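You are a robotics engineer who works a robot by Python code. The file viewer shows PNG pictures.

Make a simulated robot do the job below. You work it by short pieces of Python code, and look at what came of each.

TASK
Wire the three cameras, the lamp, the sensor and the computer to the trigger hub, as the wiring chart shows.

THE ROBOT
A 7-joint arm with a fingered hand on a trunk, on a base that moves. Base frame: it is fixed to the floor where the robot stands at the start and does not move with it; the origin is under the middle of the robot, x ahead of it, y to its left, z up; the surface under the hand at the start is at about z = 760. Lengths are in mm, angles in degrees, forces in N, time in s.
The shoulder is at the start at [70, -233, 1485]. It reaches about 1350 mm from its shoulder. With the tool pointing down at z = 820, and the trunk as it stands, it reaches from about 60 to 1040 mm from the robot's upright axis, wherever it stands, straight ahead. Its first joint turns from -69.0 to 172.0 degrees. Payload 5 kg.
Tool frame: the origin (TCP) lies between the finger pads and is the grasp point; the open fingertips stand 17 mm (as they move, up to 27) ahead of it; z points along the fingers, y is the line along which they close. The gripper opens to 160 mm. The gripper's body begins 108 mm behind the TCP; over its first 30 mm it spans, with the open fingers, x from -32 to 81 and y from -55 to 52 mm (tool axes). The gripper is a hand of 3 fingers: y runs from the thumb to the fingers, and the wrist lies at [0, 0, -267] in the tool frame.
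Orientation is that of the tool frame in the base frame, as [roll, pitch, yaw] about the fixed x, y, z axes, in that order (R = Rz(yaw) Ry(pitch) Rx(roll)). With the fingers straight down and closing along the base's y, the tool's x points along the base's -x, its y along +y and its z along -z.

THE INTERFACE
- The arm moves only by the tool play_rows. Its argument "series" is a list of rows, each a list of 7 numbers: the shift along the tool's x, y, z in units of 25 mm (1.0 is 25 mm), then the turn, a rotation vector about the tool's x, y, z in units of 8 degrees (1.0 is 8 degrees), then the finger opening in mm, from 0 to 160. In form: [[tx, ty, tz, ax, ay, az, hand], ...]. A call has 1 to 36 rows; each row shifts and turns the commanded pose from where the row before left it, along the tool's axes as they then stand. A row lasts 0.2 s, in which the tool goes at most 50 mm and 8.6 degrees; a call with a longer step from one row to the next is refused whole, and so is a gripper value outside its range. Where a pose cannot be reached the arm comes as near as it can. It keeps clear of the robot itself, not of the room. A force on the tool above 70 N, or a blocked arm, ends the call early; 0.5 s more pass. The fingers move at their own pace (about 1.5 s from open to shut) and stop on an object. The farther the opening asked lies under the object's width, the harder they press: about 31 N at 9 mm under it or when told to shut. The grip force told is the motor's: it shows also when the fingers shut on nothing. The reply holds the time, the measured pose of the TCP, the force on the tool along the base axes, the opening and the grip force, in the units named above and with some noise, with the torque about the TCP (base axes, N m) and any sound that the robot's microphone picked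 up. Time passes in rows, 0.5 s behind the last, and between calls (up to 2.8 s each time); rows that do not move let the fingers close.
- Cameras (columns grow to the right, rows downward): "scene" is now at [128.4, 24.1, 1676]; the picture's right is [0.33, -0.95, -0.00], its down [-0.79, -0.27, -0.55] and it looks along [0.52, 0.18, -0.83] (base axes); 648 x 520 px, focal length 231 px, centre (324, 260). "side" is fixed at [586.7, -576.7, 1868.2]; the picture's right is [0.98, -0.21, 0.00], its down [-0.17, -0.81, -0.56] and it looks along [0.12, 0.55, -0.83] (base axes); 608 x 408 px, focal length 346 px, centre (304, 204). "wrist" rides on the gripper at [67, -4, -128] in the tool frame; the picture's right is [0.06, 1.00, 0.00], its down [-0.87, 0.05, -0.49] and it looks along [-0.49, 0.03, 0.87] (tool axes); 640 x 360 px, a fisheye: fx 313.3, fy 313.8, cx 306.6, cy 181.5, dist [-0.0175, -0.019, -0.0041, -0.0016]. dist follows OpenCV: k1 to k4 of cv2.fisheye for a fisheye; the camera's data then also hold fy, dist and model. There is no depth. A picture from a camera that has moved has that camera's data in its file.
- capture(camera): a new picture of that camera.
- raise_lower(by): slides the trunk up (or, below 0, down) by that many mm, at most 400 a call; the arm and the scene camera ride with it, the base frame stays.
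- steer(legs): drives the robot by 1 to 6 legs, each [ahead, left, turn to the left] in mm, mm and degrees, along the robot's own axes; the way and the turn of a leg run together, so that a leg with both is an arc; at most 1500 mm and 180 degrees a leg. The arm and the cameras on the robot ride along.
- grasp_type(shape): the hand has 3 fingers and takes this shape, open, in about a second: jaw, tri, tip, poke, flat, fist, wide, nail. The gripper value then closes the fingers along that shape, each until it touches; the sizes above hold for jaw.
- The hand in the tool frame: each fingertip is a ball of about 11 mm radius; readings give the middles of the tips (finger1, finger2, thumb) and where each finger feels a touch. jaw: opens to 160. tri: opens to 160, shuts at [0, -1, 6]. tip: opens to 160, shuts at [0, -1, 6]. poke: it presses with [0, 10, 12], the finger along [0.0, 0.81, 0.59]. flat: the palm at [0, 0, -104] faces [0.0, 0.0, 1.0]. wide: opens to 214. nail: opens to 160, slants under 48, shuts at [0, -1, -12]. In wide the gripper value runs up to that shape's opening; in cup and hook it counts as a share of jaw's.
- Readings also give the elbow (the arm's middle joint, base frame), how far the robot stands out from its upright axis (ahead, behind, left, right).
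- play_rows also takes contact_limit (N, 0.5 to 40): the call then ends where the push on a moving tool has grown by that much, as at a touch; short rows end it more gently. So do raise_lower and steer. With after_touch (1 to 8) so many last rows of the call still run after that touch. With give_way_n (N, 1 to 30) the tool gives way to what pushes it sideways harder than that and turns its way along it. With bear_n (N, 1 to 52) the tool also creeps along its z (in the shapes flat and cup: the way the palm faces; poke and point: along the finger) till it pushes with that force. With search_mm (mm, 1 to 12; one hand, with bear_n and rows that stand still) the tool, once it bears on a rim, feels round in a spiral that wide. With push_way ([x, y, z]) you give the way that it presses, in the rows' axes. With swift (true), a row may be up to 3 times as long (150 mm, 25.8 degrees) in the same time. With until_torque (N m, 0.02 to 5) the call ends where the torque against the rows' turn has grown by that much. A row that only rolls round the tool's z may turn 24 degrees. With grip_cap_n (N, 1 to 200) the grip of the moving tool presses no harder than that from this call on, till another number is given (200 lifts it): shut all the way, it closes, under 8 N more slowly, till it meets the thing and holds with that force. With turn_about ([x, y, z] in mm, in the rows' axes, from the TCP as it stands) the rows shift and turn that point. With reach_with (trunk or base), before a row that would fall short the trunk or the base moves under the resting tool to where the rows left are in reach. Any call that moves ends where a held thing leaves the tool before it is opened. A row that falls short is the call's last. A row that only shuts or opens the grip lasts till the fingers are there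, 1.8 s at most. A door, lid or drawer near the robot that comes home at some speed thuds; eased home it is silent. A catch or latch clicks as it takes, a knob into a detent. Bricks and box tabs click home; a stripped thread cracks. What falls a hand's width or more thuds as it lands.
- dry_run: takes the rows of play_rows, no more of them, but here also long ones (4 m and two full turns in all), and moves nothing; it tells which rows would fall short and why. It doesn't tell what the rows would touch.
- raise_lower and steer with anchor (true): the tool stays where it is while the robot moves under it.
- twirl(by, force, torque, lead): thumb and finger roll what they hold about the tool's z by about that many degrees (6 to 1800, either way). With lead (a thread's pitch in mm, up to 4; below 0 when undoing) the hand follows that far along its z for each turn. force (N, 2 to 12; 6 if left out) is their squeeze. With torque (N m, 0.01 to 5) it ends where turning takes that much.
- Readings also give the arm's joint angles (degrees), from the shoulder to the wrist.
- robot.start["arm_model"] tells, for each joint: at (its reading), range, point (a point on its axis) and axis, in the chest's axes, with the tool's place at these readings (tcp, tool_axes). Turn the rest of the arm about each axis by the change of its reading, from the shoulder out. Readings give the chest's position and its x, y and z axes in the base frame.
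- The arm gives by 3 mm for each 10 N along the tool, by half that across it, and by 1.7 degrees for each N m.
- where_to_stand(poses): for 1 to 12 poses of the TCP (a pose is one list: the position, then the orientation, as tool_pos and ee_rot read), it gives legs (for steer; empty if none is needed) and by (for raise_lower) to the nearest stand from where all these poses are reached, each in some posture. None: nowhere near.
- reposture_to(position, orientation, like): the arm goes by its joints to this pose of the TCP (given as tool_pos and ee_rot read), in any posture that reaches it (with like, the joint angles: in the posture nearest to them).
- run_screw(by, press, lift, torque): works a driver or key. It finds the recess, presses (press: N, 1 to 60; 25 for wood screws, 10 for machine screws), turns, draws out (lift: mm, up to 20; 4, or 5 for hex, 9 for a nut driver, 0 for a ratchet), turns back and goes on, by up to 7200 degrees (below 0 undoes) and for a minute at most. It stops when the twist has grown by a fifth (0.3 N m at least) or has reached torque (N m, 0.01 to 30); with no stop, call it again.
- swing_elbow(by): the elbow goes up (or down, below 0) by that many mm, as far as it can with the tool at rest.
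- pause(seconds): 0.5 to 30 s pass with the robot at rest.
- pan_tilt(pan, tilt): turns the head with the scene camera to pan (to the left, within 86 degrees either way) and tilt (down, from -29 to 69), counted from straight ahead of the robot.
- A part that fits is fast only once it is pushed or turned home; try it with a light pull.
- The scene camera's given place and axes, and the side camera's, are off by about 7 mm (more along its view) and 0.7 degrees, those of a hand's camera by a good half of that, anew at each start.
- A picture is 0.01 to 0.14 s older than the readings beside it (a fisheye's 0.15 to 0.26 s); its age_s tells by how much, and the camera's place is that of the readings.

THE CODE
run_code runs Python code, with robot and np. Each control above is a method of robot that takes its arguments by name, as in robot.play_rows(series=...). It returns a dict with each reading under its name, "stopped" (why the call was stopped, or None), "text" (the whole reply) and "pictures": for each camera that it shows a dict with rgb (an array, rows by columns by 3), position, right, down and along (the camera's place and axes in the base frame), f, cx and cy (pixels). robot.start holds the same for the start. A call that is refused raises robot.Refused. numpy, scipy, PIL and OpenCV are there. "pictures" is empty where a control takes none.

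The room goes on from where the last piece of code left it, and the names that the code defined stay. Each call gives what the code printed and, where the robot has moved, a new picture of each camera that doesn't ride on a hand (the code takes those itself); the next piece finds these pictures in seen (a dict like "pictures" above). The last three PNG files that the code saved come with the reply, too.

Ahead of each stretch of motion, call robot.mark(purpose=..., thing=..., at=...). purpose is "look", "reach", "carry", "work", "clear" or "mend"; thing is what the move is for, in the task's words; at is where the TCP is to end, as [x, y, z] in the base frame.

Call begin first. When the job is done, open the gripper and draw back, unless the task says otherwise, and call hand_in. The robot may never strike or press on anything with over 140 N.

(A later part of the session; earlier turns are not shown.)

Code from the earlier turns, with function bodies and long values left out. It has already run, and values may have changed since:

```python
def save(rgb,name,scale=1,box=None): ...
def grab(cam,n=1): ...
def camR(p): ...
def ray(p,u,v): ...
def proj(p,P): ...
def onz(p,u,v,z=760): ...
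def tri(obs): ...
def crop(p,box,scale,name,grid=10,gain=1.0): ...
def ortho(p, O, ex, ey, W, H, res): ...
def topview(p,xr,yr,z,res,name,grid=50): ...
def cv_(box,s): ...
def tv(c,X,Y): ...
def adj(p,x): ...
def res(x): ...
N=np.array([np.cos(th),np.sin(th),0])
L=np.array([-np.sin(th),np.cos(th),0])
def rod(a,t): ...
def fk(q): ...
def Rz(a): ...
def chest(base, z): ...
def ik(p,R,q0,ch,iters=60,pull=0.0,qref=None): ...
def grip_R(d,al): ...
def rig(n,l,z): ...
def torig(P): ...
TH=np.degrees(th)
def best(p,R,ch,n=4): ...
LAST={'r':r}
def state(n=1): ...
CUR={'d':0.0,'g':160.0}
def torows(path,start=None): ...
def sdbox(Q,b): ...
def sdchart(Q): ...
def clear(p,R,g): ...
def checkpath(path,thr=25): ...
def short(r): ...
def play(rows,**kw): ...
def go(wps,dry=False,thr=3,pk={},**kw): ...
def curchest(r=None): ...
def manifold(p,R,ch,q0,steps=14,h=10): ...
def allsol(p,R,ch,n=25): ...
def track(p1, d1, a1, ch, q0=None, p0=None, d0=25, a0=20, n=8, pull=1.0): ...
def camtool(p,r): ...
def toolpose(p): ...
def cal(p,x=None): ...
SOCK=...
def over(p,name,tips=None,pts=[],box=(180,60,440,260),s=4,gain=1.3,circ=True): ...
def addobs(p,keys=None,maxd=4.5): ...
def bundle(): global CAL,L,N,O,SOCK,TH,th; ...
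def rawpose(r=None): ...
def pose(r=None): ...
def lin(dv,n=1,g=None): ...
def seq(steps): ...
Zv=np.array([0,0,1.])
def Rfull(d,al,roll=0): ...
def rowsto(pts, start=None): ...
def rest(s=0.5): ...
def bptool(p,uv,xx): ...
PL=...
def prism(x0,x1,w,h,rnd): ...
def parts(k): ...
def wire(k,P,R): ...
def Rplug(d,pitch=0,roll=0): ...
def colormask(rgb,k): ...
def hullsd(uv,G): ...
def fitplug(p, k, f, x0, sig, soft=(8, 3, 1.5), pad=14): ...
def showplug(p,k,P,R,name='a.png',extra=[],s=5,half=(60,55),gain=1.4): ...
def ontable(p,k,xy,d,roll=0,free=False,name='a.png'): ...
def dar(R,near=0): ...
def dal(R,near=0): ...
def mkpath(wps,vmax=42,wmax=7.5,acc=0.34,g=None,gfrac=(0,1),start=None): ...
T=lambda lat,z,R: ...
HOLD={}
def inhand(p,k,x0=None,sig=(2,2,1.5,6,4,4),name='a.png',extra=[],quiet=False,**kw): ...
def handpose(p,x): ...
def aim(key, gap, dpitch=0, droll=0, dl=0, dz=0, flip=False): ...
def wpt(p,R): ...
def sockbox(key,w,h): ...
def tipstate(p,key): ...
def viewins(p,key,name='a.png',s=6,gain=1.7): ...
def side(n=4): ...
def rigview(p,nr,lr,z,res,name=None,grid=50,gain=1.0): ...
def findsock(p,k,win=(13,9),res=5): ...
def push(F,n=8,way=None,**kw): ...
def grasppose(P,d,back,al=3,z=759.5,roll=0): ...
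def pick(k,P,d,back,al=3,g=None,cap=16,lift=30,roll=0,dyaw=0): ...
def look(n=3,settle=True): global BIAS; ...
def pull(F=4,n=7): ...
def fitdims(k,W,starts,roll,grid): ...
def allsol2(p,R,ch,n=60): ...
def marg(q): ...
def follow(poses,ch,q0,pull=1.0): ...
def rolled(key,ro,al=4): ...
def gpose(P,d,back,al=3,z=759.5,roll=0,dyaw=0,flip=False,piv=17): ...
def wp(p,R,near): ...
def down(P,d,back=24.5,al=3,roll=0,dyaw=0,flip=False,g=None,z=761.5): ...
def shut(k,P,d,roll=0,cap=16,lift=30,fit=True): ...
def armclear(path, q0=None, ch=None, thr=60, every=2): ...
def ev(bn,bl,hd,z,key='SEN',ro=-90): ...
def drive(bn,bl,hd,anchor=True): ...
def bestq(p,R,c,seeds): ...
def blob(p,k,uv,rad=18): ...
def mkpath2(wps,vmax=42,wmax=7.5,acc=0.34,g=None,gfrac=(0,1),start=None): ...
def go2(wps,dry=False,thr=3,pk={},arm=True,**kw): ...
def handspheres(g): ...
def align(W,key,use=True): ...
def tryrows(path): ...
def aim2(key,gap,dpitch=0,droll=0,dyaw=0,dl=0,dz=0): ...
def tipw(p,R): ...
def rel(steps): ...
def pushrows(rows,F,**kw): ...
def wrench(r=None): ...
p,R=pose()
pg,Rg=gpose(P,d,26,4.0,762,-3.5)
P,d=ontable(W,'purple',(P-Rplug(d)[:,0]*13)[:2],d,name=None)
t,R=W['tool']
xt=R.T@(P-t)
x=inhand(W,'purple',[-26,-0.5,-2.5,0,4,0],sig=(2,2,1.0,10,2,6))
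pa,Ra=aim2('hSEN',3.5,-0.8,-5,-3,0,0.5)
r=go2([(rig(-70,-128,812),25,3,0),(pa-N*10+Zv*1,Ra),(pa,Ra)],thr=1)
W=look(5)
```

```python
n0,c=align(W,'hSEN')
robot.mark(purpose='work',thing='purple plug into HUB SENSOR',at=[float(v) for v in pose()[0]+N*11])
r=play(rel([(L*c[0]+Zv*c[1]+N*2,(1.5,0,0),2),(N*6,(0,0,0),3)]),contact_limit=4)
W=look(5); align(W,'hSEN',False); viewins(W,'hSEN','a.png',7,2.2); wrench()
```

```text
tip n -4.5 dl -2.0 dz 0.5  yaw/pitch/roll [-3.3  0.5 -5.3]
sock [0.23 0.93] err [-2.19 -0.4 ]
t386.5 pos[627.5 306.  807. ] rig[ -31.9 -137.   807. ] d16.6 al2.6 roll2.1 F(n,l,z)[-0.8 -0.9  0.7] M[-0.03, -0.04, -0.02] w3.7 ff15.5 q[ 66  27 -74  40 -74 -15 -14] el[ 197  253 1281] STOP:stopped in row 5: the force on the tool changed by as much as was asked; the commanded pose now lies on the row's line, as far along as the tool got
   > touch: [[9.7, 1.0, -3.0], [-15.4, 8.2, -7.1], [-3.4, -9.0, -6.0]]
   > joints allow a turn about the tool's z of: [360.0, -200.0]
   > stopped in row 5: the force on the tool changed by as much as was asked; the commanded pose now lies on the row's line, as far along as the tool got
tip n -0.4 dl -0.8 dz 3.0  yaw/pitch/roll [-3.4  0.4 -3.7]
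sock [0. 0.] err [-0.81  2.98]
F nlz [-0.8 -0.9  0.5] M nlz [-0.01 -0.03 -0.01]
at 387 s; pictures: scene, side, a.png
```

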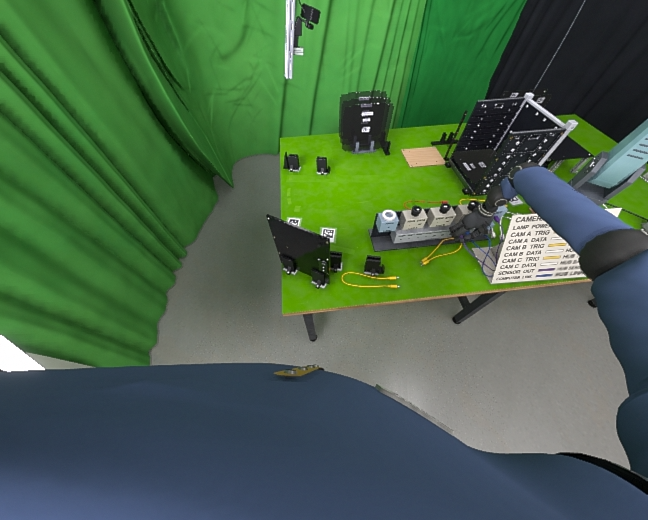

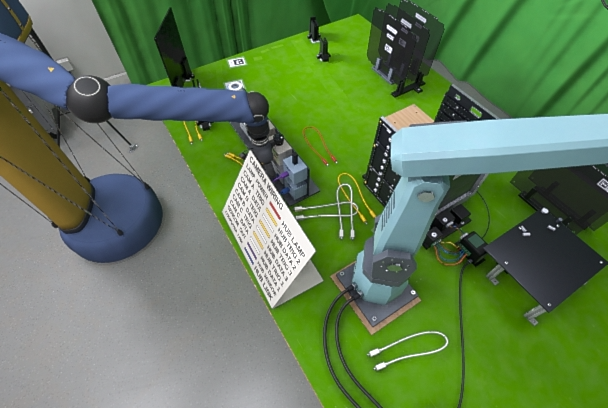

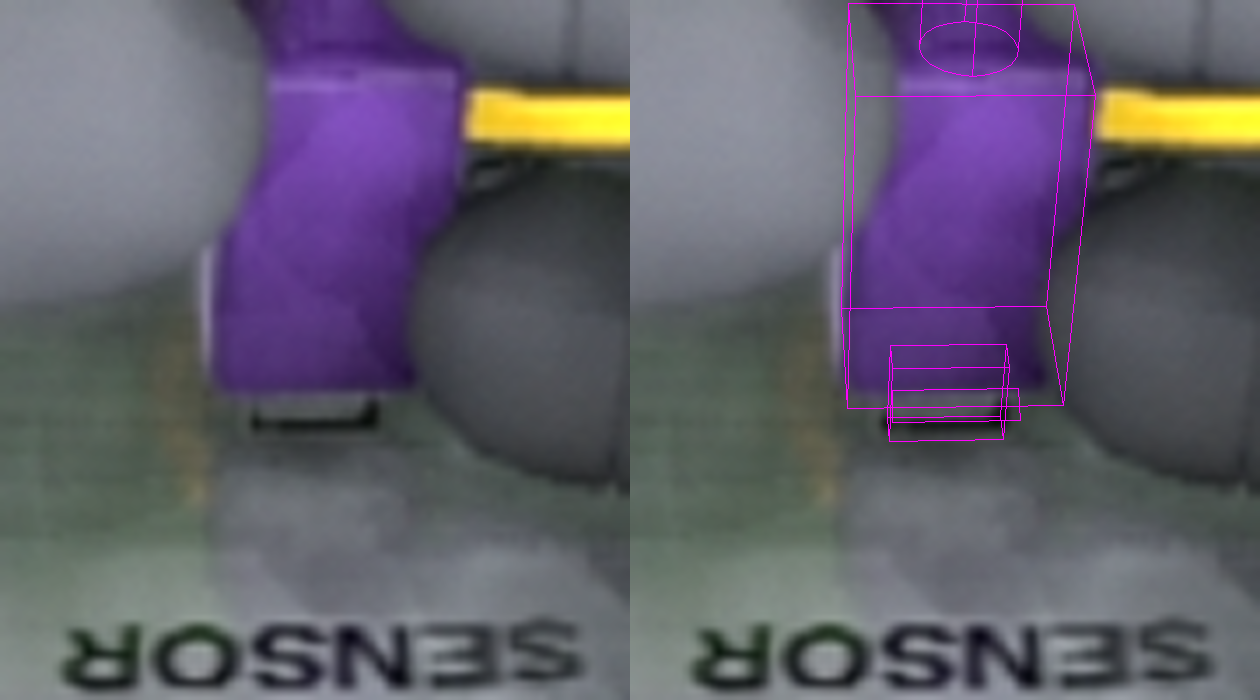

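```python
r=pushrows(rel([(0*N,(0,1.0,1.5),3),(0*N,(0,0,0),4)]),16)
W=look(5); align(W,'hSEN',False); viewins(W,'hSEN','a.png',7,2.2); wrench()
```

```text
t388.7 pos[628.9 305.7 810.8] rig[ -30.7 -137.9  810.8] d17.7 al3.6 roll1.8 F(n,l,z)[-14.4   1.4   5.5] M[-0.06, -0.13, -0.08] w3.8 ff15.9 q[ 66  27 -74  40 -72 -15 -15] el[ 195  251 1280] 
   > mean force: [-15.96, -3.09, 5.45]
   > touch: [[11.3, 0.8, -3.3], [-14.8, 8.3, -6.1], [-1.9, -13.3, -6.0]]
   > joints allow a turn about the tool's z of: [360.0, -200.0]
tip n 4.7 dl -0.6 dz 1.7  yaw/pitch/roll [-2.2 -0.4 -3.8]
sock [0. 0.] err [-0.56  1.67]
F nlz [-15.6   1.1   5.3] M nlz [-0.08 -0.14 -0.08]
at 389 s; pictures: scene, side, a.png
```

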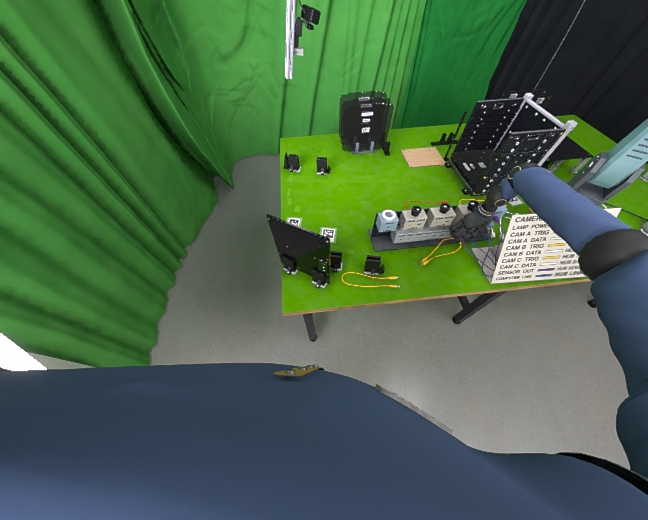

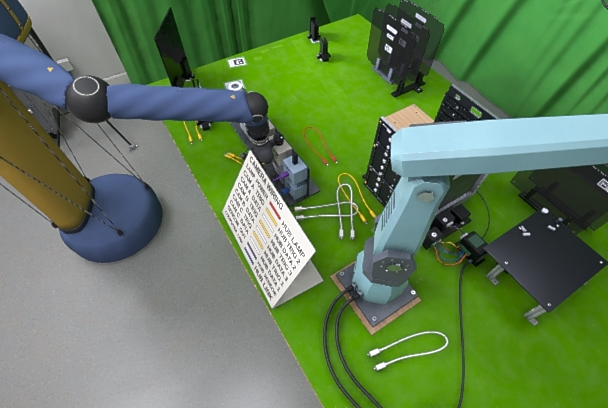

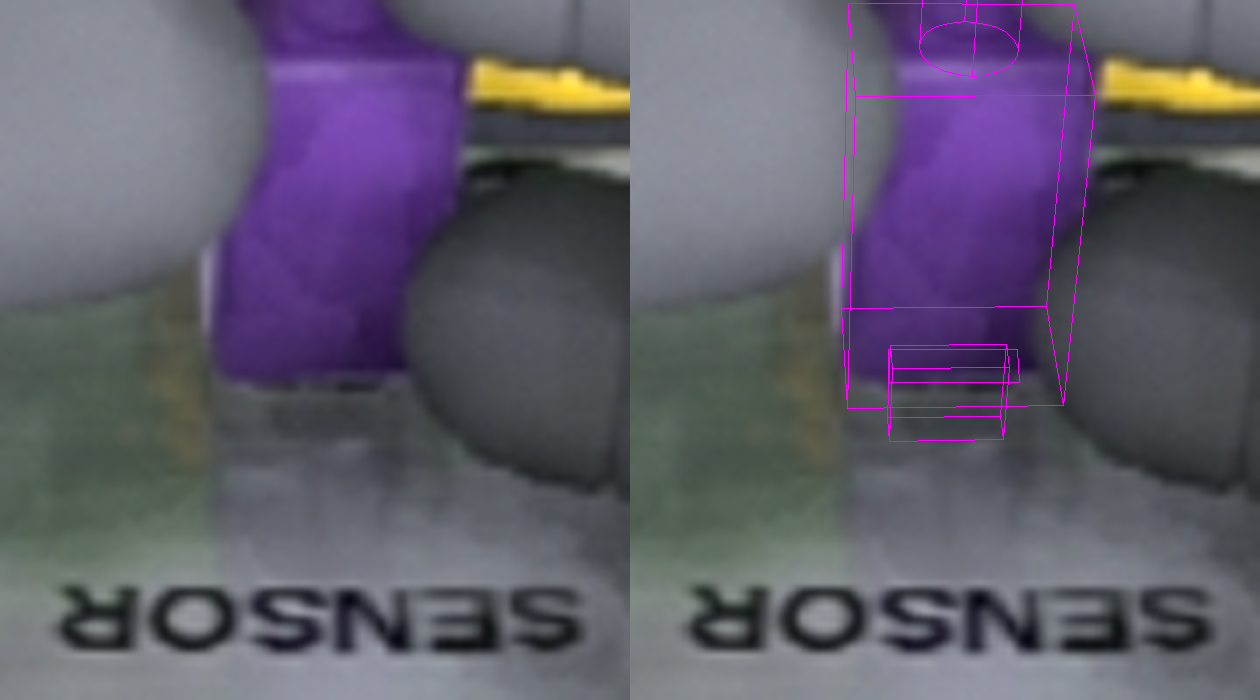

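```python
r=pushrows(rel([(Zv*0.8,(-3,1.0,1.0),3),(0*N,(0,0,0),4)]),24,grip_cap_n=20)
W=look(5); align(W,'hSEN',False); viewins(W,'hSEN','a.png',7,2.2); wrench()
```

```text
t390.9 pos[636.6 309.1 807.9] rig[ -22.3 -137.3  807.9] d19.2 al4.5 roll-0.8 F(n,l,z)[-22.6   1.6   6.1] M[0.06, -0.21, 0.16] w3.3 ff20.0 q[ 66  27 -75  42 -71 -17 -15] el[ 195  250 1277] 
   > mean force: [-17.95, -5.28, 5.9]
   > touch: [[9.5, 3.7, -2.2], [-15.2, 7.1, -6.6], [-1.0, -10.0, -4.9]]
   > joints allow a turn about the tool's z of: [360.0, -200.0]
tip n 7.8 dl -0.4 dz 3.5  yaw/pitch/roll [-0.8 -1.3 -6.4]
sock [0. 0.] err [-0.41  3.49]
F nlz [-21.9   2.2   6.4] M nlz [-0.01 -0.22  0.12]
at 391 s; pictures: scene, side, a.png
```

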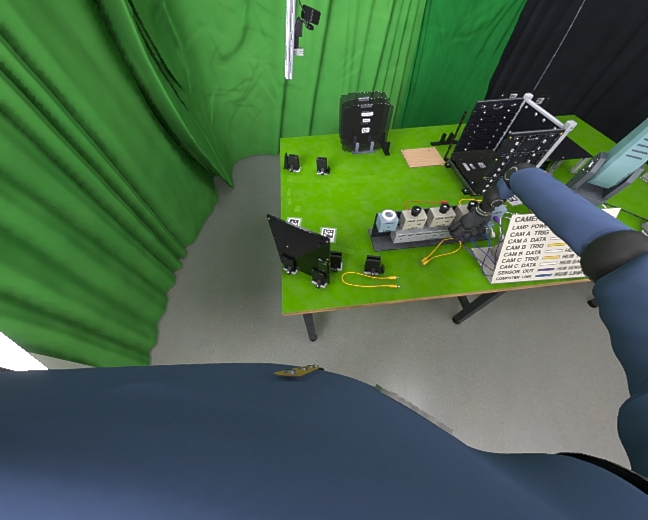

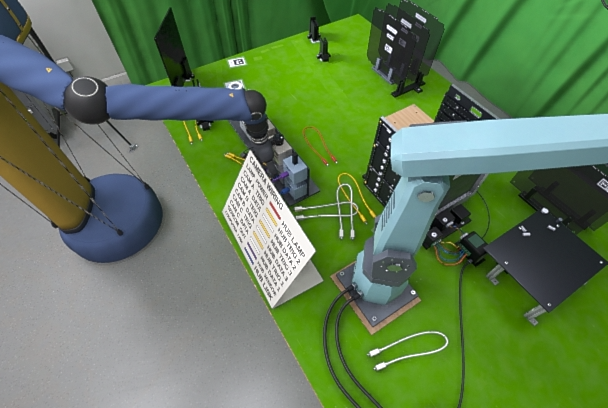

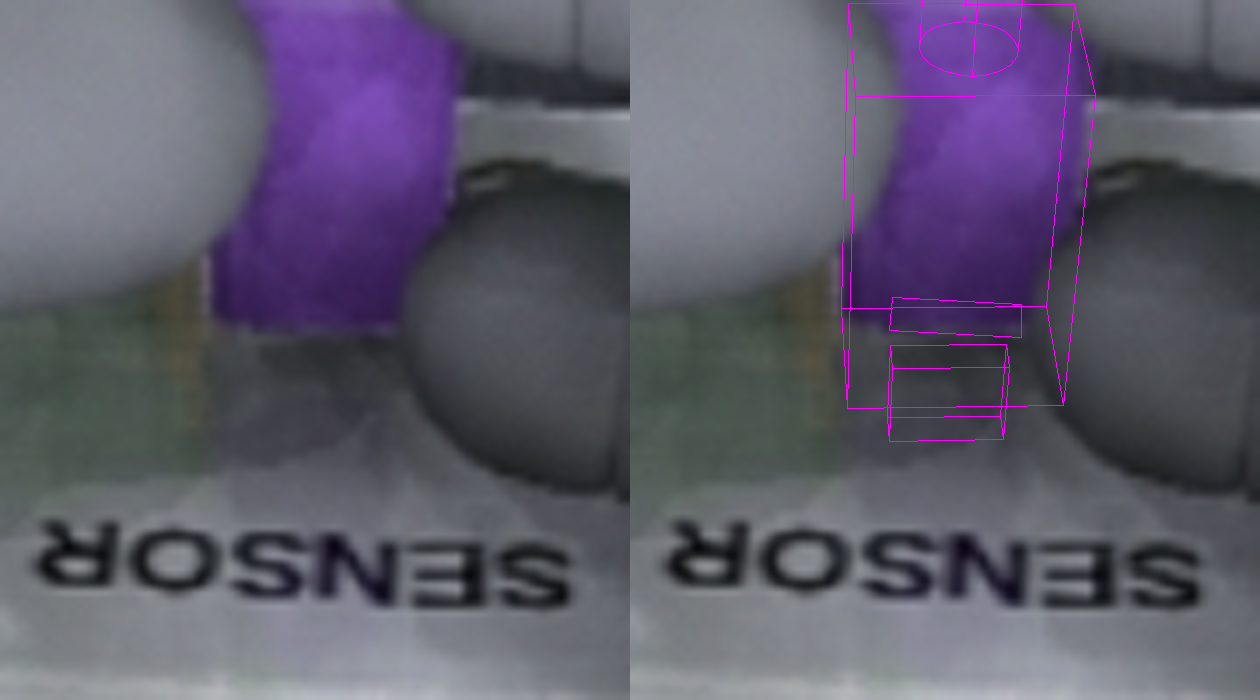

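```python
r=play(seq([(-N*9.5+Zv*1,2,None)]))
r=play(lin([0,0,0],1,21))
r=play(seq([(-N*15,2,None)]))
W=look(5); short(LAST['r'])
def insock(W,k,key,depth,sig=(2,1,1,5,8,3),name='a.png'):
    l,z=SOCK[key]
    def f(x):
        R=Rplug(TH+x[3],x[4],x[5]); return rig(0,l+x[1],z+x[2])-R[:,0]*(PL[k]['tl']-x[0]),R
    x,e=fitplug(W,k,f,[depth,0,0.5,0,0,0],sig,soft=(4,1.5)); print('in socket depth,dl,dz,yaw,pitch,roll',x.round(1),round(e,3)); P,R=f(x); showplug(W,k,P,R,name,gain=2); t,Rt=cal(W)['tool']; print('front in tool',(Rt.T@(P-t)).round(1),'rear',(Rt.T@(P-R[:,0]*PL[k]['L']-t)).round(1)); return x,P,R
xs,Ps,Rs=insock(W,'purple','hSEN',4); save(np.clip(W['rgb']*1.5,0,255),'b.png',2)
```

```text
t392.0 pos[634.  306.9 808.2] rig[ -25.6 -138.4  808.2] d19.1 al4.7 roll-0.8 F(n,l,z)[ 1.4 -2.6  1.2] M[0.02, -0.05, 0.05] w2.8 ff19.1 q[ 65  28 -74  44 -71 -17 -14] el[ 190  244 1279] 
   > touch: [[10.4, 2.7, -0.7], [-13.5, 6.9, -5.0], [-3.2, -8.2, -4.3]]
   > joints allow a turn about the tool's z of: [360.0, -200.0]
t393.5 pos[631.4 306.5 807.9] rig[ -28.1 -137.9  807.9] d19.1 al4.4 roll-1.1 F(n,l,z)[-0.5  1.8  2.1] M[-0.13, -0.04, 0.01] w24.1 ff0.1 q[ 65  28 -74  44 -71 -18 -14] el[ 190  244 1279] 
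   > mean force: [0.25, 0.27, 1.92]
   > touch: [-, -, [-0.4, -37.0, -5.4]]
   > joints allow a turn about the tool's z of: [360.0, -200.0]
t394.3 pos[616.8 301.3 806.7] rig[ -43.6 -137.8  806.7] d19.1 al4.4 roll-1.0 F(n,l,z)[0.1 0.4 0.1] M[-0.01, -0.02, -0.01] w21.6 ff0.0 q[ 64  30 -74  48 -72 -18 -12] el[ 179  224 1274] 
   > joints allow a turn about the tool's z of: [360.0, -200.0]
t394.8 pos[617.4 302.1 807.4] rig[ -42.8 -137.3  807.4] d19.0 al4.3 roll-0.9 F(n,l,z)[0.3 0.2 0. ] M[0.01, 0.04, 0.02] w21.3 ff0.0 q[ 64  30 -74  48 -72 -18 -12] el[ 178  224 1273] 
   > mean force: [0.09, 0.5, 0.31]
in socket depth,dl,dz,yaw,pitch,roll [ 1.3 -0.2  0.2 -0.7 -4.8 -0.7] 0.036
front in tool [-37.2  -1.7   0.9] rear [-11.2  -1.8   1. ]
at 395 s; pictures: scene, side, a.png, b.png
```

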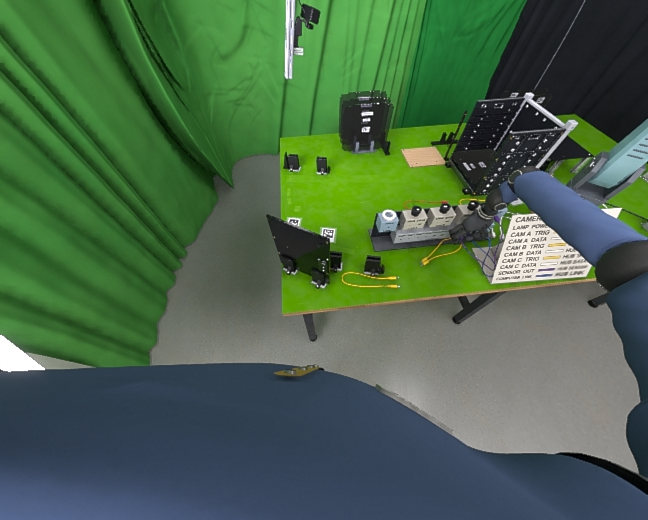

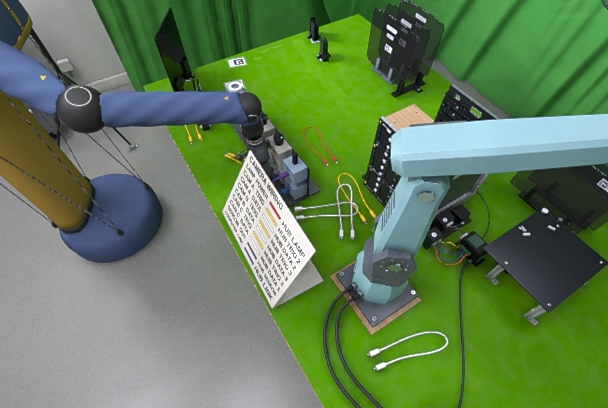

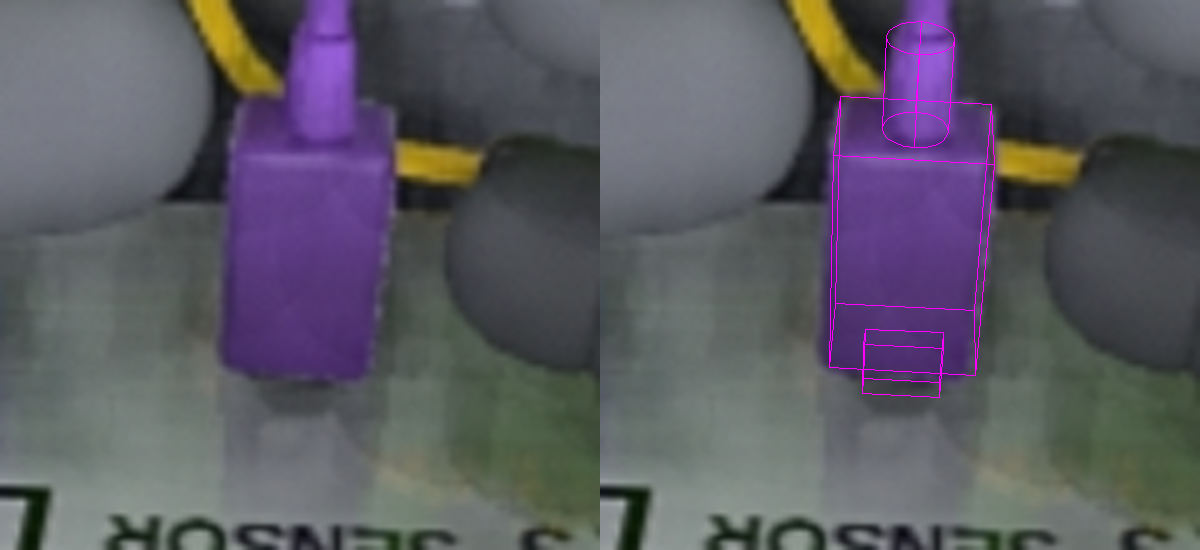

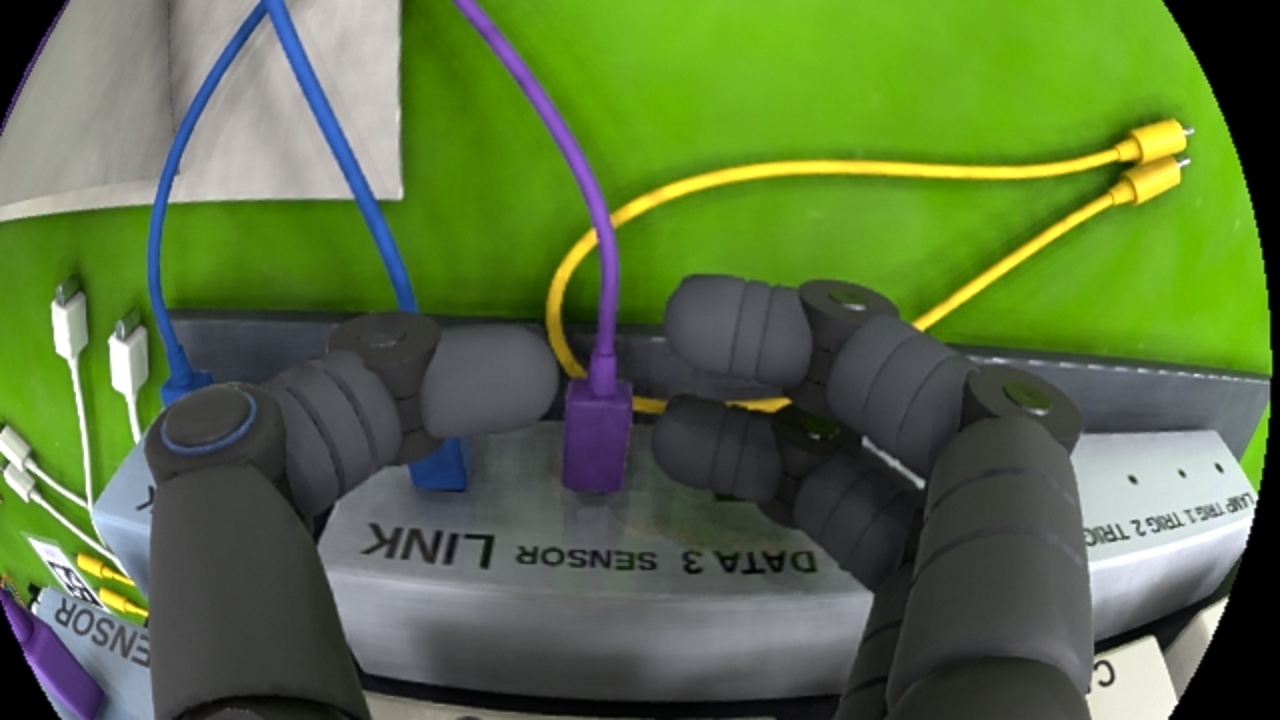

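```python
def shoulder(k,Ps,Rs,roll=-10,back=10.5,zax=-12,al=4):
    rear=Ps-Rs[:,0]*PL[k]['L']; R=Rfull(TH,al,roll); return rear-R@np.array([-back,-1.0,zax]),R
p1,R1=shoulder('purple',Ps,Rs); print(torig(p1),clear(p1,R1,20)['rig'])
r=play(rowsto([(p1,R1,21,4)]))
r=play(lin([0,0,0],1,0),grip_cap_n=4)
W=look(3); crop(W,(255,150,355,260),9,'b.png',0,1.8); wrench()
```

```text
[ -41.26800791 -140.57606286  794.56950604] 14.734554864694857
t396.0 pos[621.1 300.1 794.7] rig[ -40.  -140.4  794.7] d19.9 al4.4 roll-10.1 F(n,l,z)[-1.6  0.8  2.6] M[-0.08, -0.07, -0.07] w21.2 ff0.1 q[ 64  30 -77  53 -69 -26 -10] el[ 173  224 1272] 
   > touch: [-, -, [-2.8, -41.7, -7.0]]
   > joints allow a turn about the tool's z of: [360.0, -200.0]
t397.5 pos[621.3 299.8 794.2] rig[ -39.9 -140.8  794.2] d19.9 al4.4 roll-10.1 F(n,l,z)[-0.4  0.3  1.1] M[-0.03, -0.05, -0.06] w3.2 ff4.0 q[ 64  30 -77  53 -69 -26 -10] el[ 173  224 1272] 
   > mean force: [-0.97, -0.27, 2.05]
   > touch: [-, [-14.4, 8.3, -9.7], [-3.1, -3.8, -10.8]]
   > joints allow a turn about the tool's z of: [360.0, -200.0]
F nlz [-0.1  0.1  1. ] M nlz [-0.01 -0.05 -0.01]
at 398 s; pictures: scene, side, b.png
```

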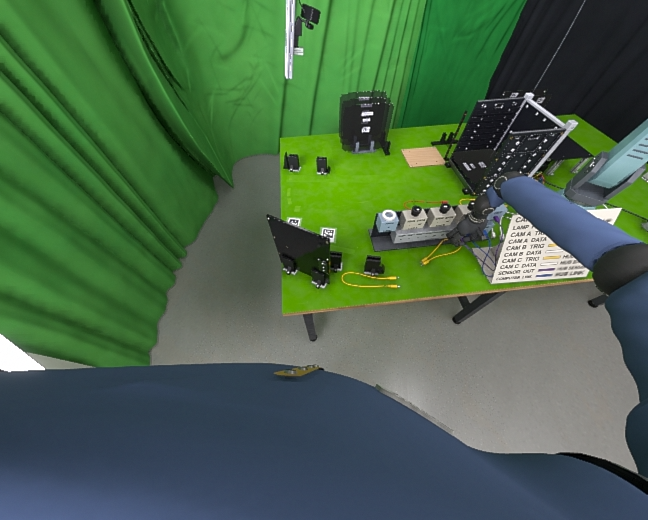

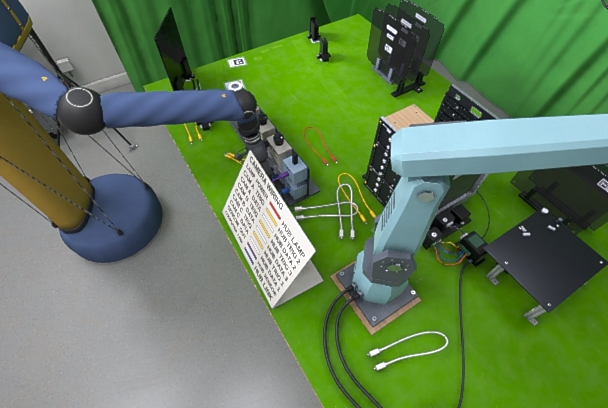

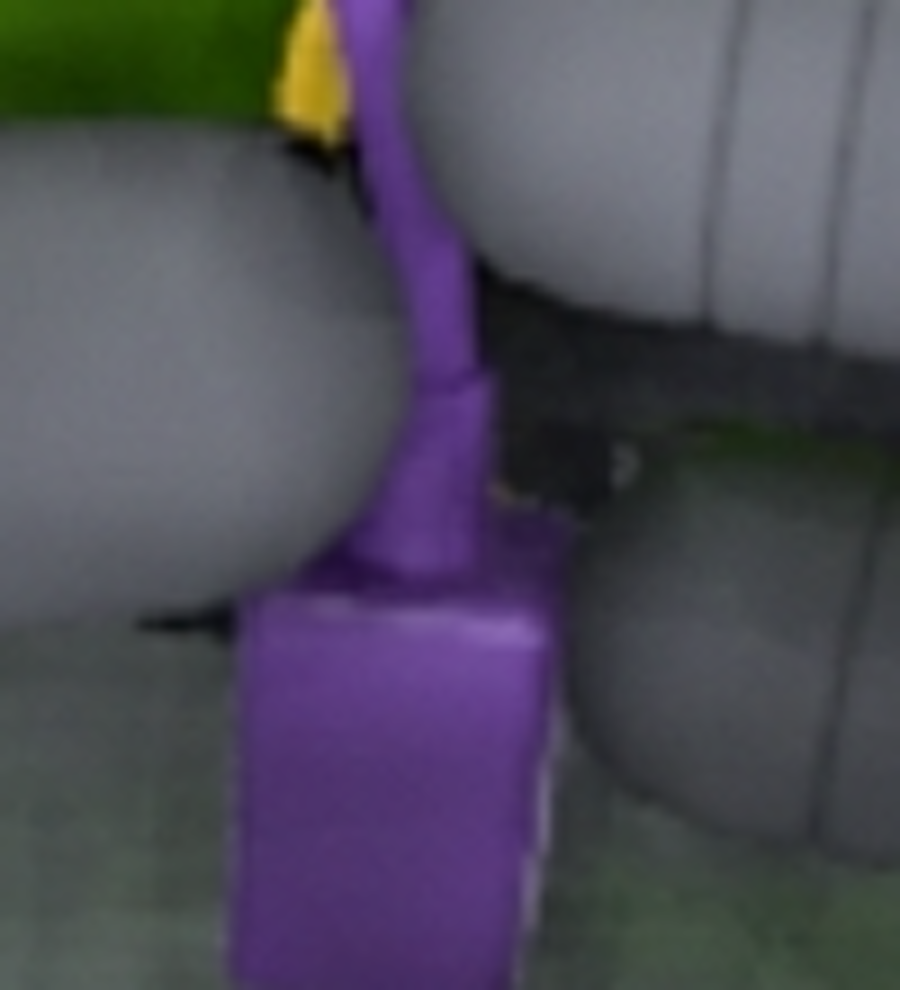

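```python
r=pushrows(seq([(Zv*2,2,None),(0*N,6,None)]),18,grip_cap_n=7)
W=look(3); crop(W,(255,150,355,260),9,'b.png',0,1.8); wrench()
```

```text
t399.9 pos[624.2 298.9 796.8] rig[ -37.5 -142.6  796.8] d19.5 al4.5 roll-10.1 F(n,l,z)[-16.4   1.2   2.5] M[0.04, -0.28, -0.25] w2.6 ff7.5 q[ 64  29 -77  51 -68 -26 -10] el[ 177  229 1269] 
   > mean force: [-14.57, -5.1, 1.21]
   > touch: [-, [-15.5, 7.3, -10.8], [-6.9, -6.6, -13.9]]
   > joints allow a turn about the tool's z of: [360.0, -200.0]
   > heard: snap
F nlz [-17.2   0.4   2. ] M nlz [-0.08 -0.29 -0.24]
at 400 s; pictures: scene, side, b.png
```

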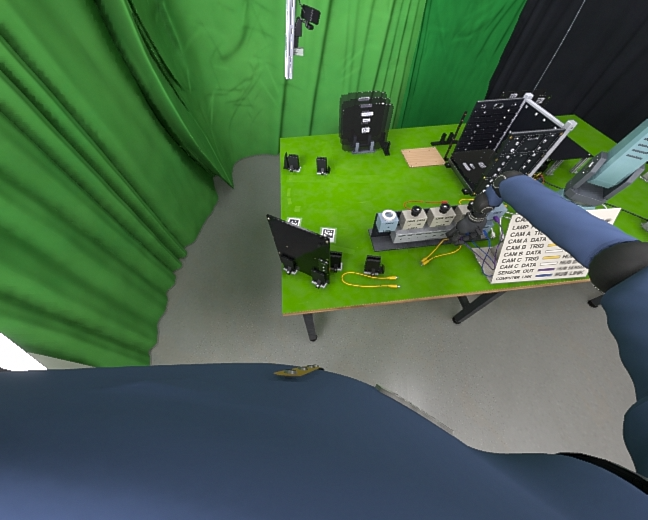

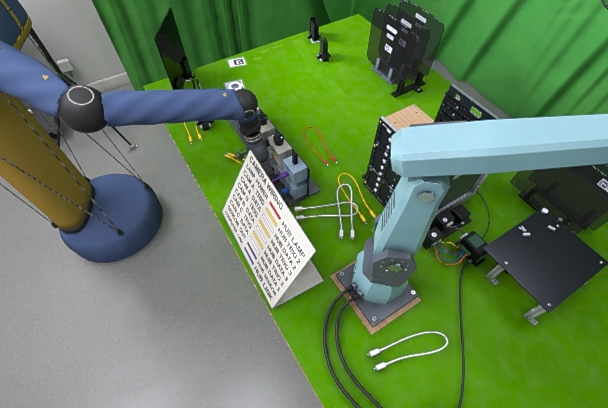

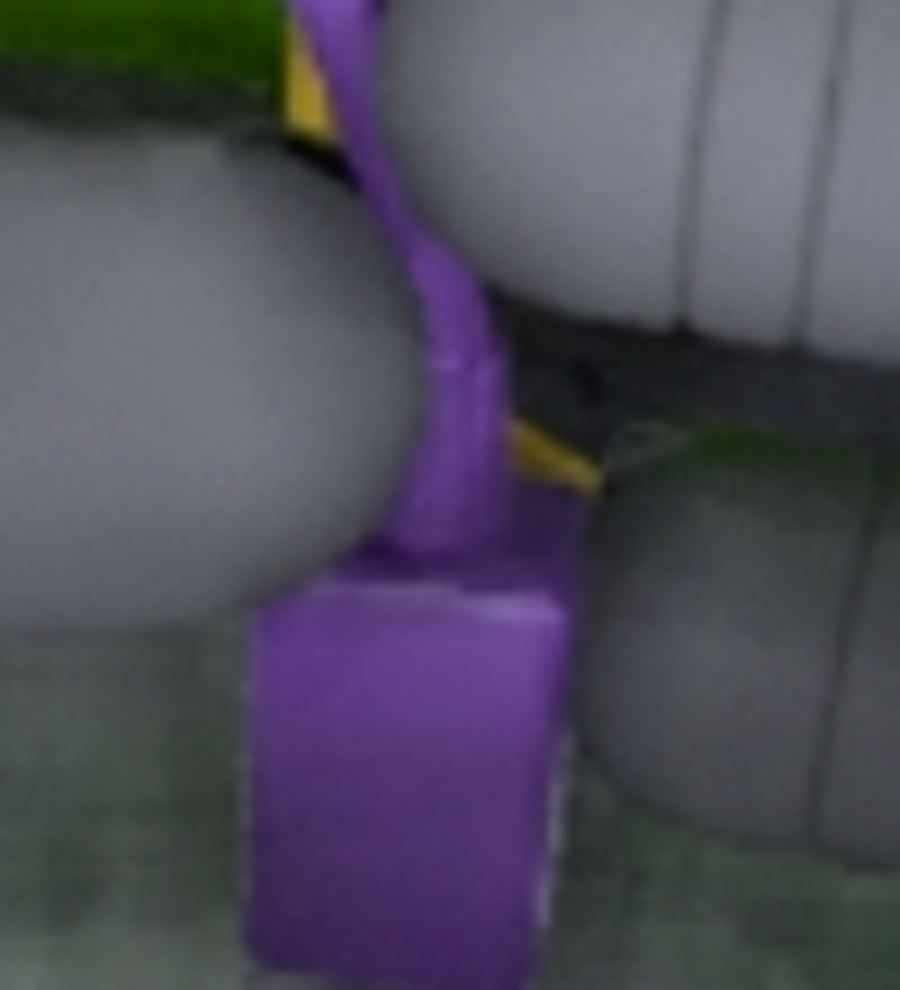

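```python
r=play(seq([(-N*7.5,2,None)])); p0=pose()[0]
r=pull(3,5); print('moved',torig(pose()[0])-torig(p0))
robot.mark(purpose='clear',thing='purple plug in HUB SENSOR',at=[float(v) for v in rig(-75,-110,880)])
r=play(lin(N*1,1,24))
p,R=pose()
r=go2([(p+Zv*22-N*4,R),(rig(-75,-110,880),20,4,0)])
W=look(4); xs,Ps,Rs=insock(W,'purple','hSEN',7); save(np.clip(W['rgb']*1.5,0,255),'b.png',2)
Dx=side(6); rigview(Dx,(-120,420),(-1100,-150),764,1.4,'c.png',50,1.2)
```

```text
t401.0 pos[624.9 303.1 795.8] rig[ -35.4 -138.9  795.8] d19.8 al4.6 roll-10.0 F(n,l,z)[-2.6 -1.   0.2] M[-0.01, -0.05, -0.04] w2.6 ff6.5 q[ 64  30 -77  52 -69 -26 -10] el[ 176  226 1269] 
   > touch: [-, [-15.4, 8.7, -10.1], [-4.6, -4.6, -13.3]]
   > joints allow a turn about the tool's z of: [360.0, -200.0]
t402.3 pos[624.  301.1 798.1] rig[ -36.9 -140.5  798.1] d20.1 al4.3 roll-10.4 F(n,l,z)[ 4.2  0.5 -0.4] M[-0.01, 0.03, -0.02] w1.9 ff7.4 q[ 64  30 -77  53 -69 -27 -10] el[ 175  225 1270] 
   > mean force: [3.26, 0.8, 0.41]
   > touch: [-, [-15.1, 7.3, -10.6], [-2.4, -4.3, -10.6]]
   > joints allow a turn about the tool's z of: [360.0, -200.0]
moved [-1.53062233 -1.57073081  2.3       ]
t403.0 pos[622.9 303.1 796.2] rig[ -37.3 -138.2  796.2] d20.1 al4.3 roll-10.4 F(n,l,z)[-0.2 -0.2 -0.3] M[0.02, -0.01, 0.03] w17.4 ff0.2 q[ 64  30 -77  52 -69 -27 -10] el[ 179  226 1269] 
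   > joints allow a turn about the tool's z of: [360.0, -200.0]
near: {'rig': (13, 0)}
t404.6 pos[578.1 315.7 880.2] rig[ -75.  -111.1  880.2] d19.8 al4.1 roll0.2 F(n,l,z)[ 0.2 -0.1 -1.1] M[-0.02, -0.04, 0.01] w23.9 ff0.0 q[ 68  37 -78  64 -77 -15  -2] el[ 153  165 1314] 
   > joints allow a turn about the tool's z of: [180.0, -200.0]
in socket depth,dl,dz,yaw,pitch,roll [7.  0.  0.5 0.3 0.1 0. ] 0.051
front in tool [-69.5 -26.9  76.6] rear [-43.6 -27.1  74.7]
at 405 s; pictures: scene, side, a.png, b.png, c.png
```

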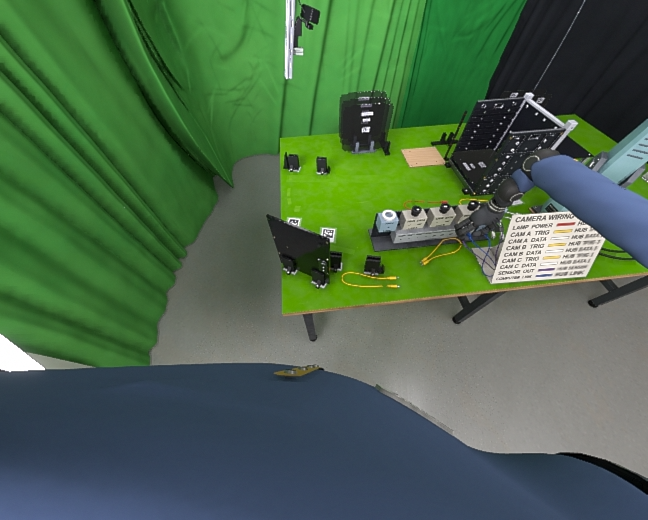

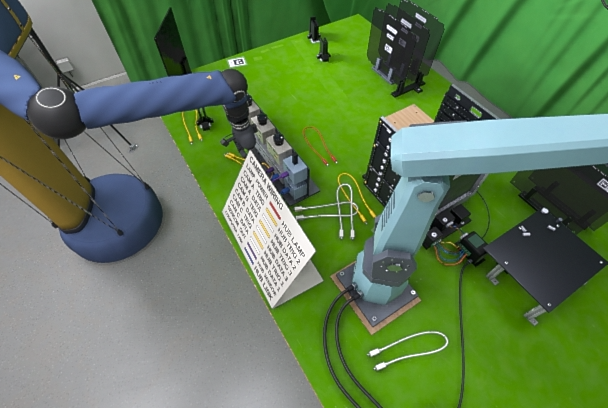

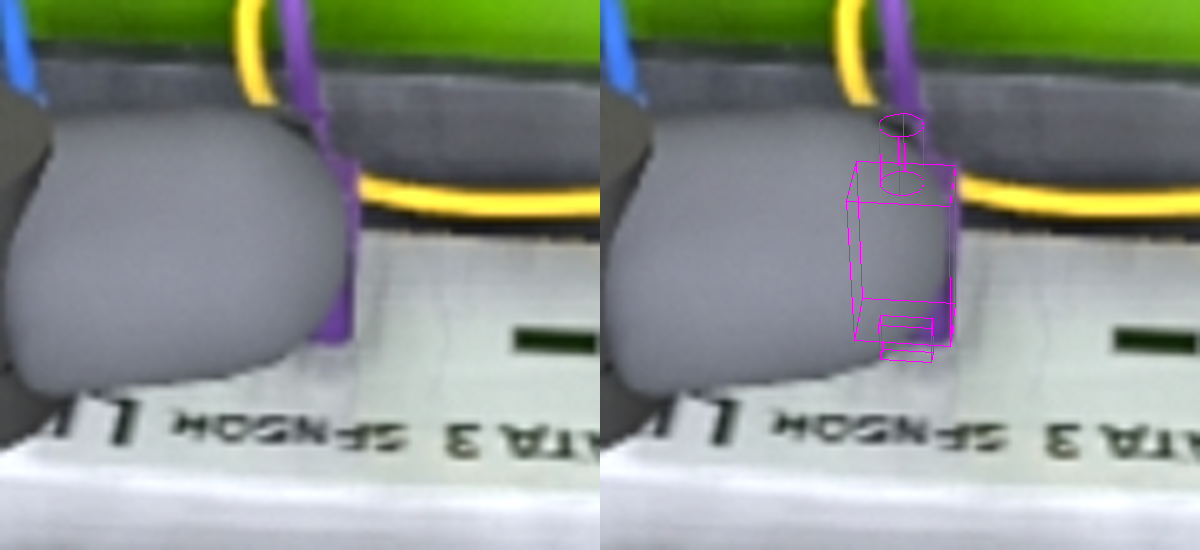

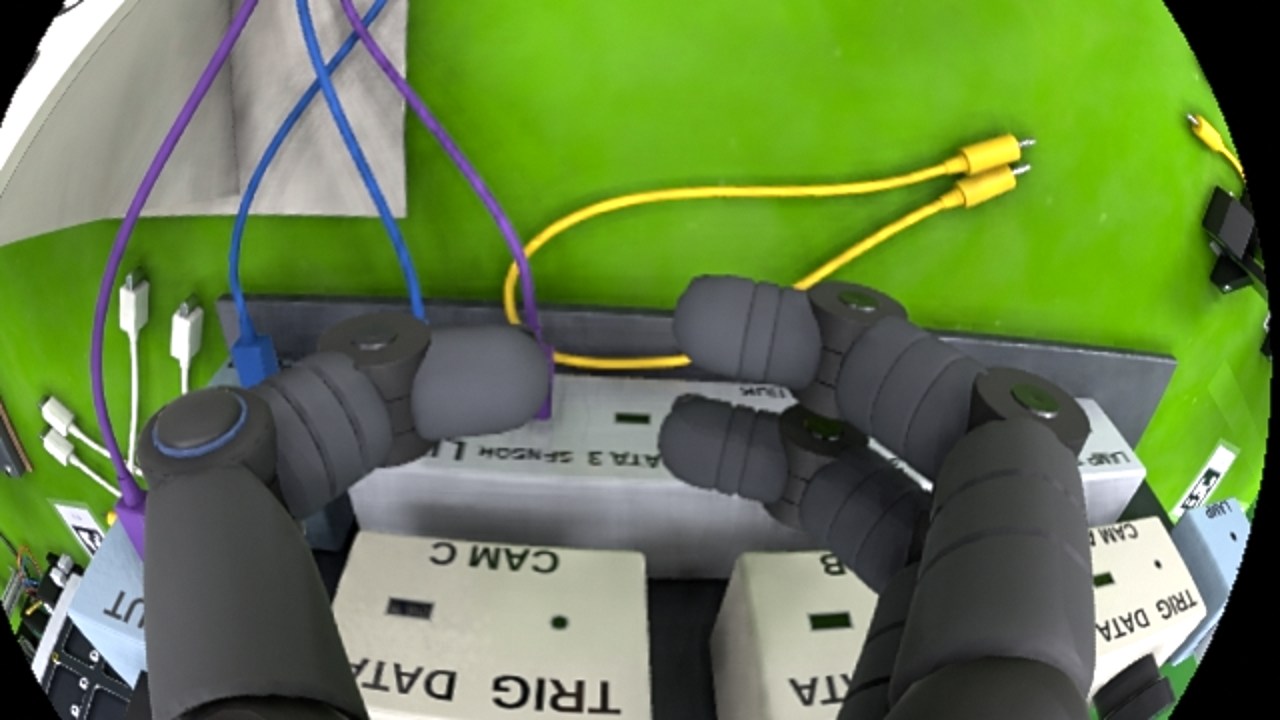

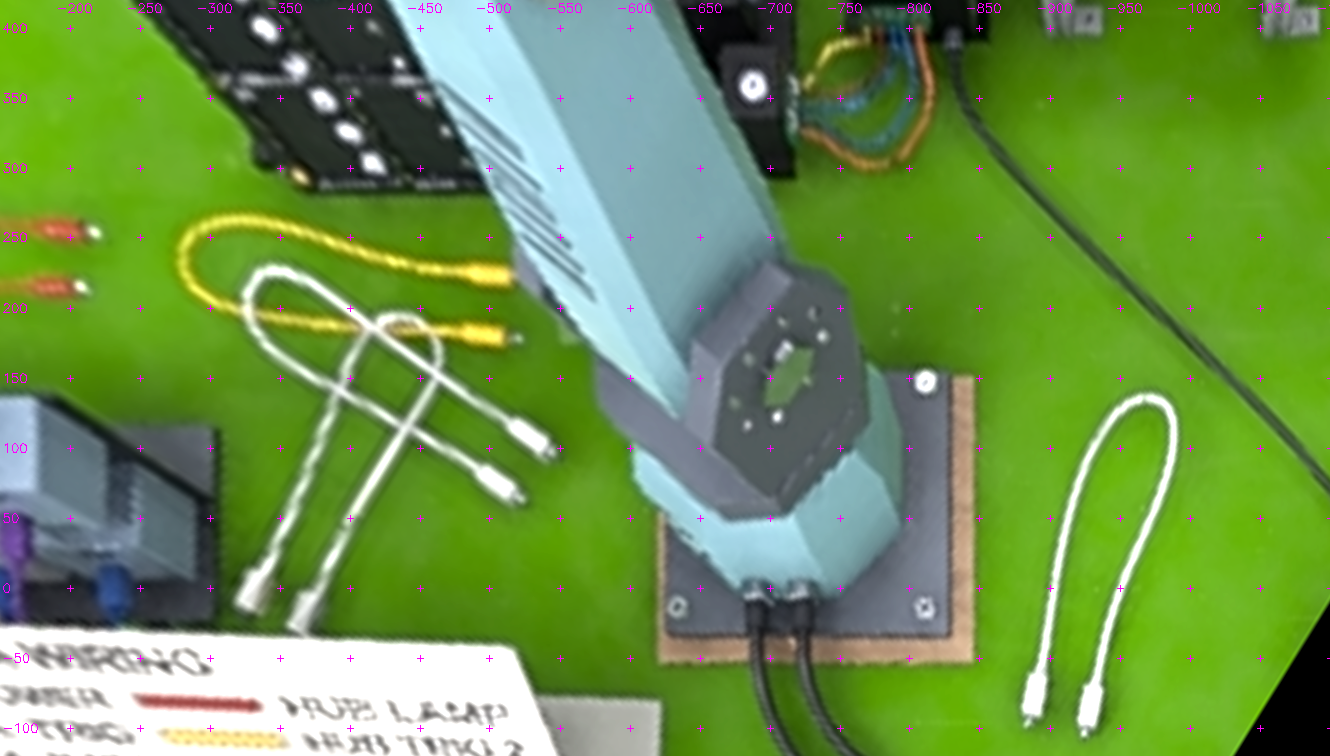

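```python
seeds=[[80,20,-110,70,-60,0,120],[80,20,-110,70,-60,0,20],[65,10,-110,70,-20,-50,0],[70,20,-90,60,-60,-20,-60]]
T={'pick':(rig(119,-510,764),Rfull(-123,3,-5)),'lift':(rig(140,-380,1260),Rfull(-40,25,20)),'land':(rig(200,-100,1240),Rfull(20,45,0)),'rel':(rig(260,390,805),Rfull(20,72,0)),'repick':(rig(265,400,760),Rfull(110,4,0)),'hi':(rig(40,300,1440),Rfull(53,40,0)),'land2':(rig(-30,215,1230),Rfull(40,30,0)),'hub':(rig(-30,-100,805),Rfull(20,4,0)),'w2':(rig(0,-375,764),Rfull(165,3,0))}
for st in[(-630,350,20,1485),(-630,300,10,1485),(-630,250,20,1485),(-650,300,20,1420),(-630,200,20,1420)]:
    b=rig(st[0],st[1],0); c=chest((b[0],b[1],st[2]),st[3]); out=[]
    for k,(p_,R_) in T.items():
        o=bestq(p_,R_,c,seeds); out.append(k+':'+('--' if o is None else '%d'%marg(o[0])))
    print(st,' '.join(out))
print({k:{a:round(b) for a,b in clear(p_,R_,22).items() if b<40} for k,(p_,R_) in T.items()})
```

```text
(-630, 350, 20, 1485) pick:10 lift:9 land:25 rel:35 repick:17 hi:10 land2:-- hub:22 w2:26
(-630, 300, 10, 1485) pick:25 lift:12 land:24 rel:26 repick:2 hi:17 land2:6 hub:19 w2:24
(-630, 250, 20, 1485) pick:12 lift:6 land:20 rel:29 repick:15 hi:13 land2:2 hub:19 w2:24
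(-650, 300, 20, 1420) pick:10 lift:4 land:18 rel:32 repick:15 hi:17 land2:3 hub:17 w2:20
(-630, 200, 20, 1420) pick:10 lift:2 land:15 rel:25 repick:12 hi:19 land2:5 hub:16 w2:19
{'pick': {'cyanbase': 26}, 'lift': {}, 'land': {}, 'rel': {'clamp2': 3}, 'repick': {}, 'hi': {}, 'land2': {}, 'hub': {'rig': 3, 'lens': 15}, 'w2': {'rig': 8, 'block': 12}}
at 405 s; pictures: none, as the robot has not moved
```

```python
robot.mark(purpose='reach',thing='white plug',at=[float(v) for v in rig(119,-510,764)])
r=go2([(rig(-70,-110,990),10,4,0),(rig(40,-170,1050),-30,4,0)],g=30)
r=drive(-630,320,16)
wps=[(rig(125,-400,990),-95,3,0),(rig(125,-490,860),-112,3,0)]
go2(wps,dry=True)
```

```text
near: {'chart': (16, 2)}
t407.5 pos[ 707.   299.2 1047.8] rig[  40.4 -170.7 1047.8] d-29.9 al3.8 roll-0.1 F(n,l,z)[-0.6  0.2 -0.6] M[-0.01, 0.01, -0.01] w28.9 ff0.0 q[  92   23 -111   42  -75   13   46] el[ 255  283 1491] 
   > joints allow a turn about the tool's z of: [130.0, -240.0]
t414.2 pos[ 705.8  301.  1048.3] rig[  39.9 -168.6 1048.3] d-29.9 al4.1 roll0.1 F(n,l,z)[-0.3  0.2 -0.3] M[0.0, -0.01, -0.04] w28.9 ff0.0 q[  93   61 -104  109  -79   -6   94] el[ 466  -44 1498] 
base [-627.  323.] 16.1
15 rows (not run)
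every row is in reach
arm near: {} ik err 0.0 q [ 72.  52. -94.  46. -71.   2. 123.] elbow [-247. -366. 1368.]
at 414 s; pictures: scene, side
```

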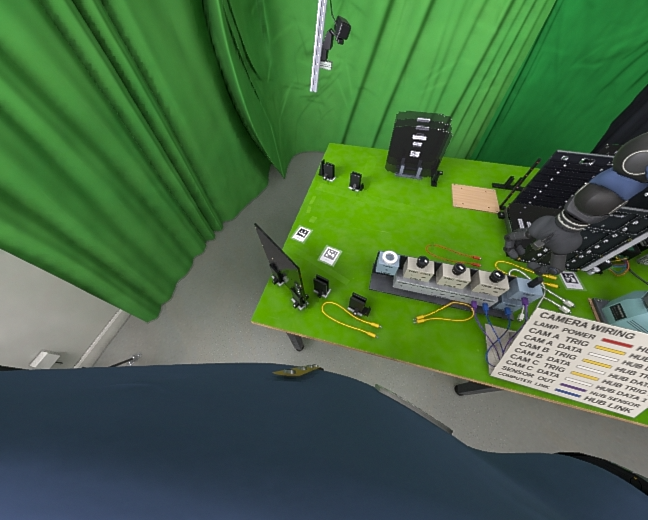

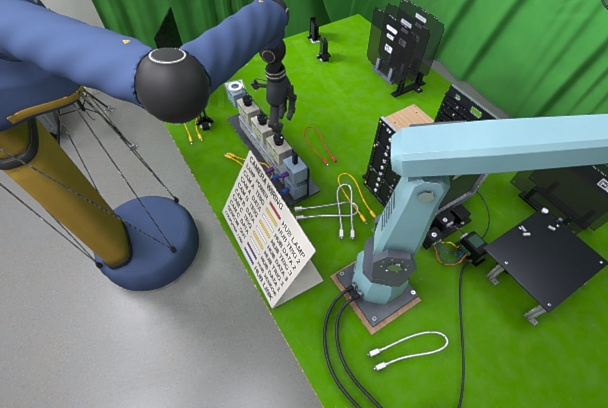

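```python
r=go2([(rig(125,-390,1000),-90,3,0),(rig(128,-485,870),-112,3,0)],g=26)
W=look(8); save(np.clip(W['rgb']*1.1,0,255),'a.png',2)
rigview(cal(W),(-40,290),(-600,-280),768,3.2,'b.png',20,1.1)
```

```text
t417.6 pos[897.5  32.7 870.9] rig[ 128.1 -486.4  870.9] d-112.0 al2.8 roll-0.0 F(n,l,z)[ 0.3  0.8 -0.1] M[0.03, 0.0, -0.01] w28.1 ff0.0 q[  81   53 -112   52  -65   10  132] el[ 507   19 1416] 
   > joints allow a turn about the tool's z of: [50.0, -320.0]
at 418 s; pictures: scene, side, a.png, b.png
```

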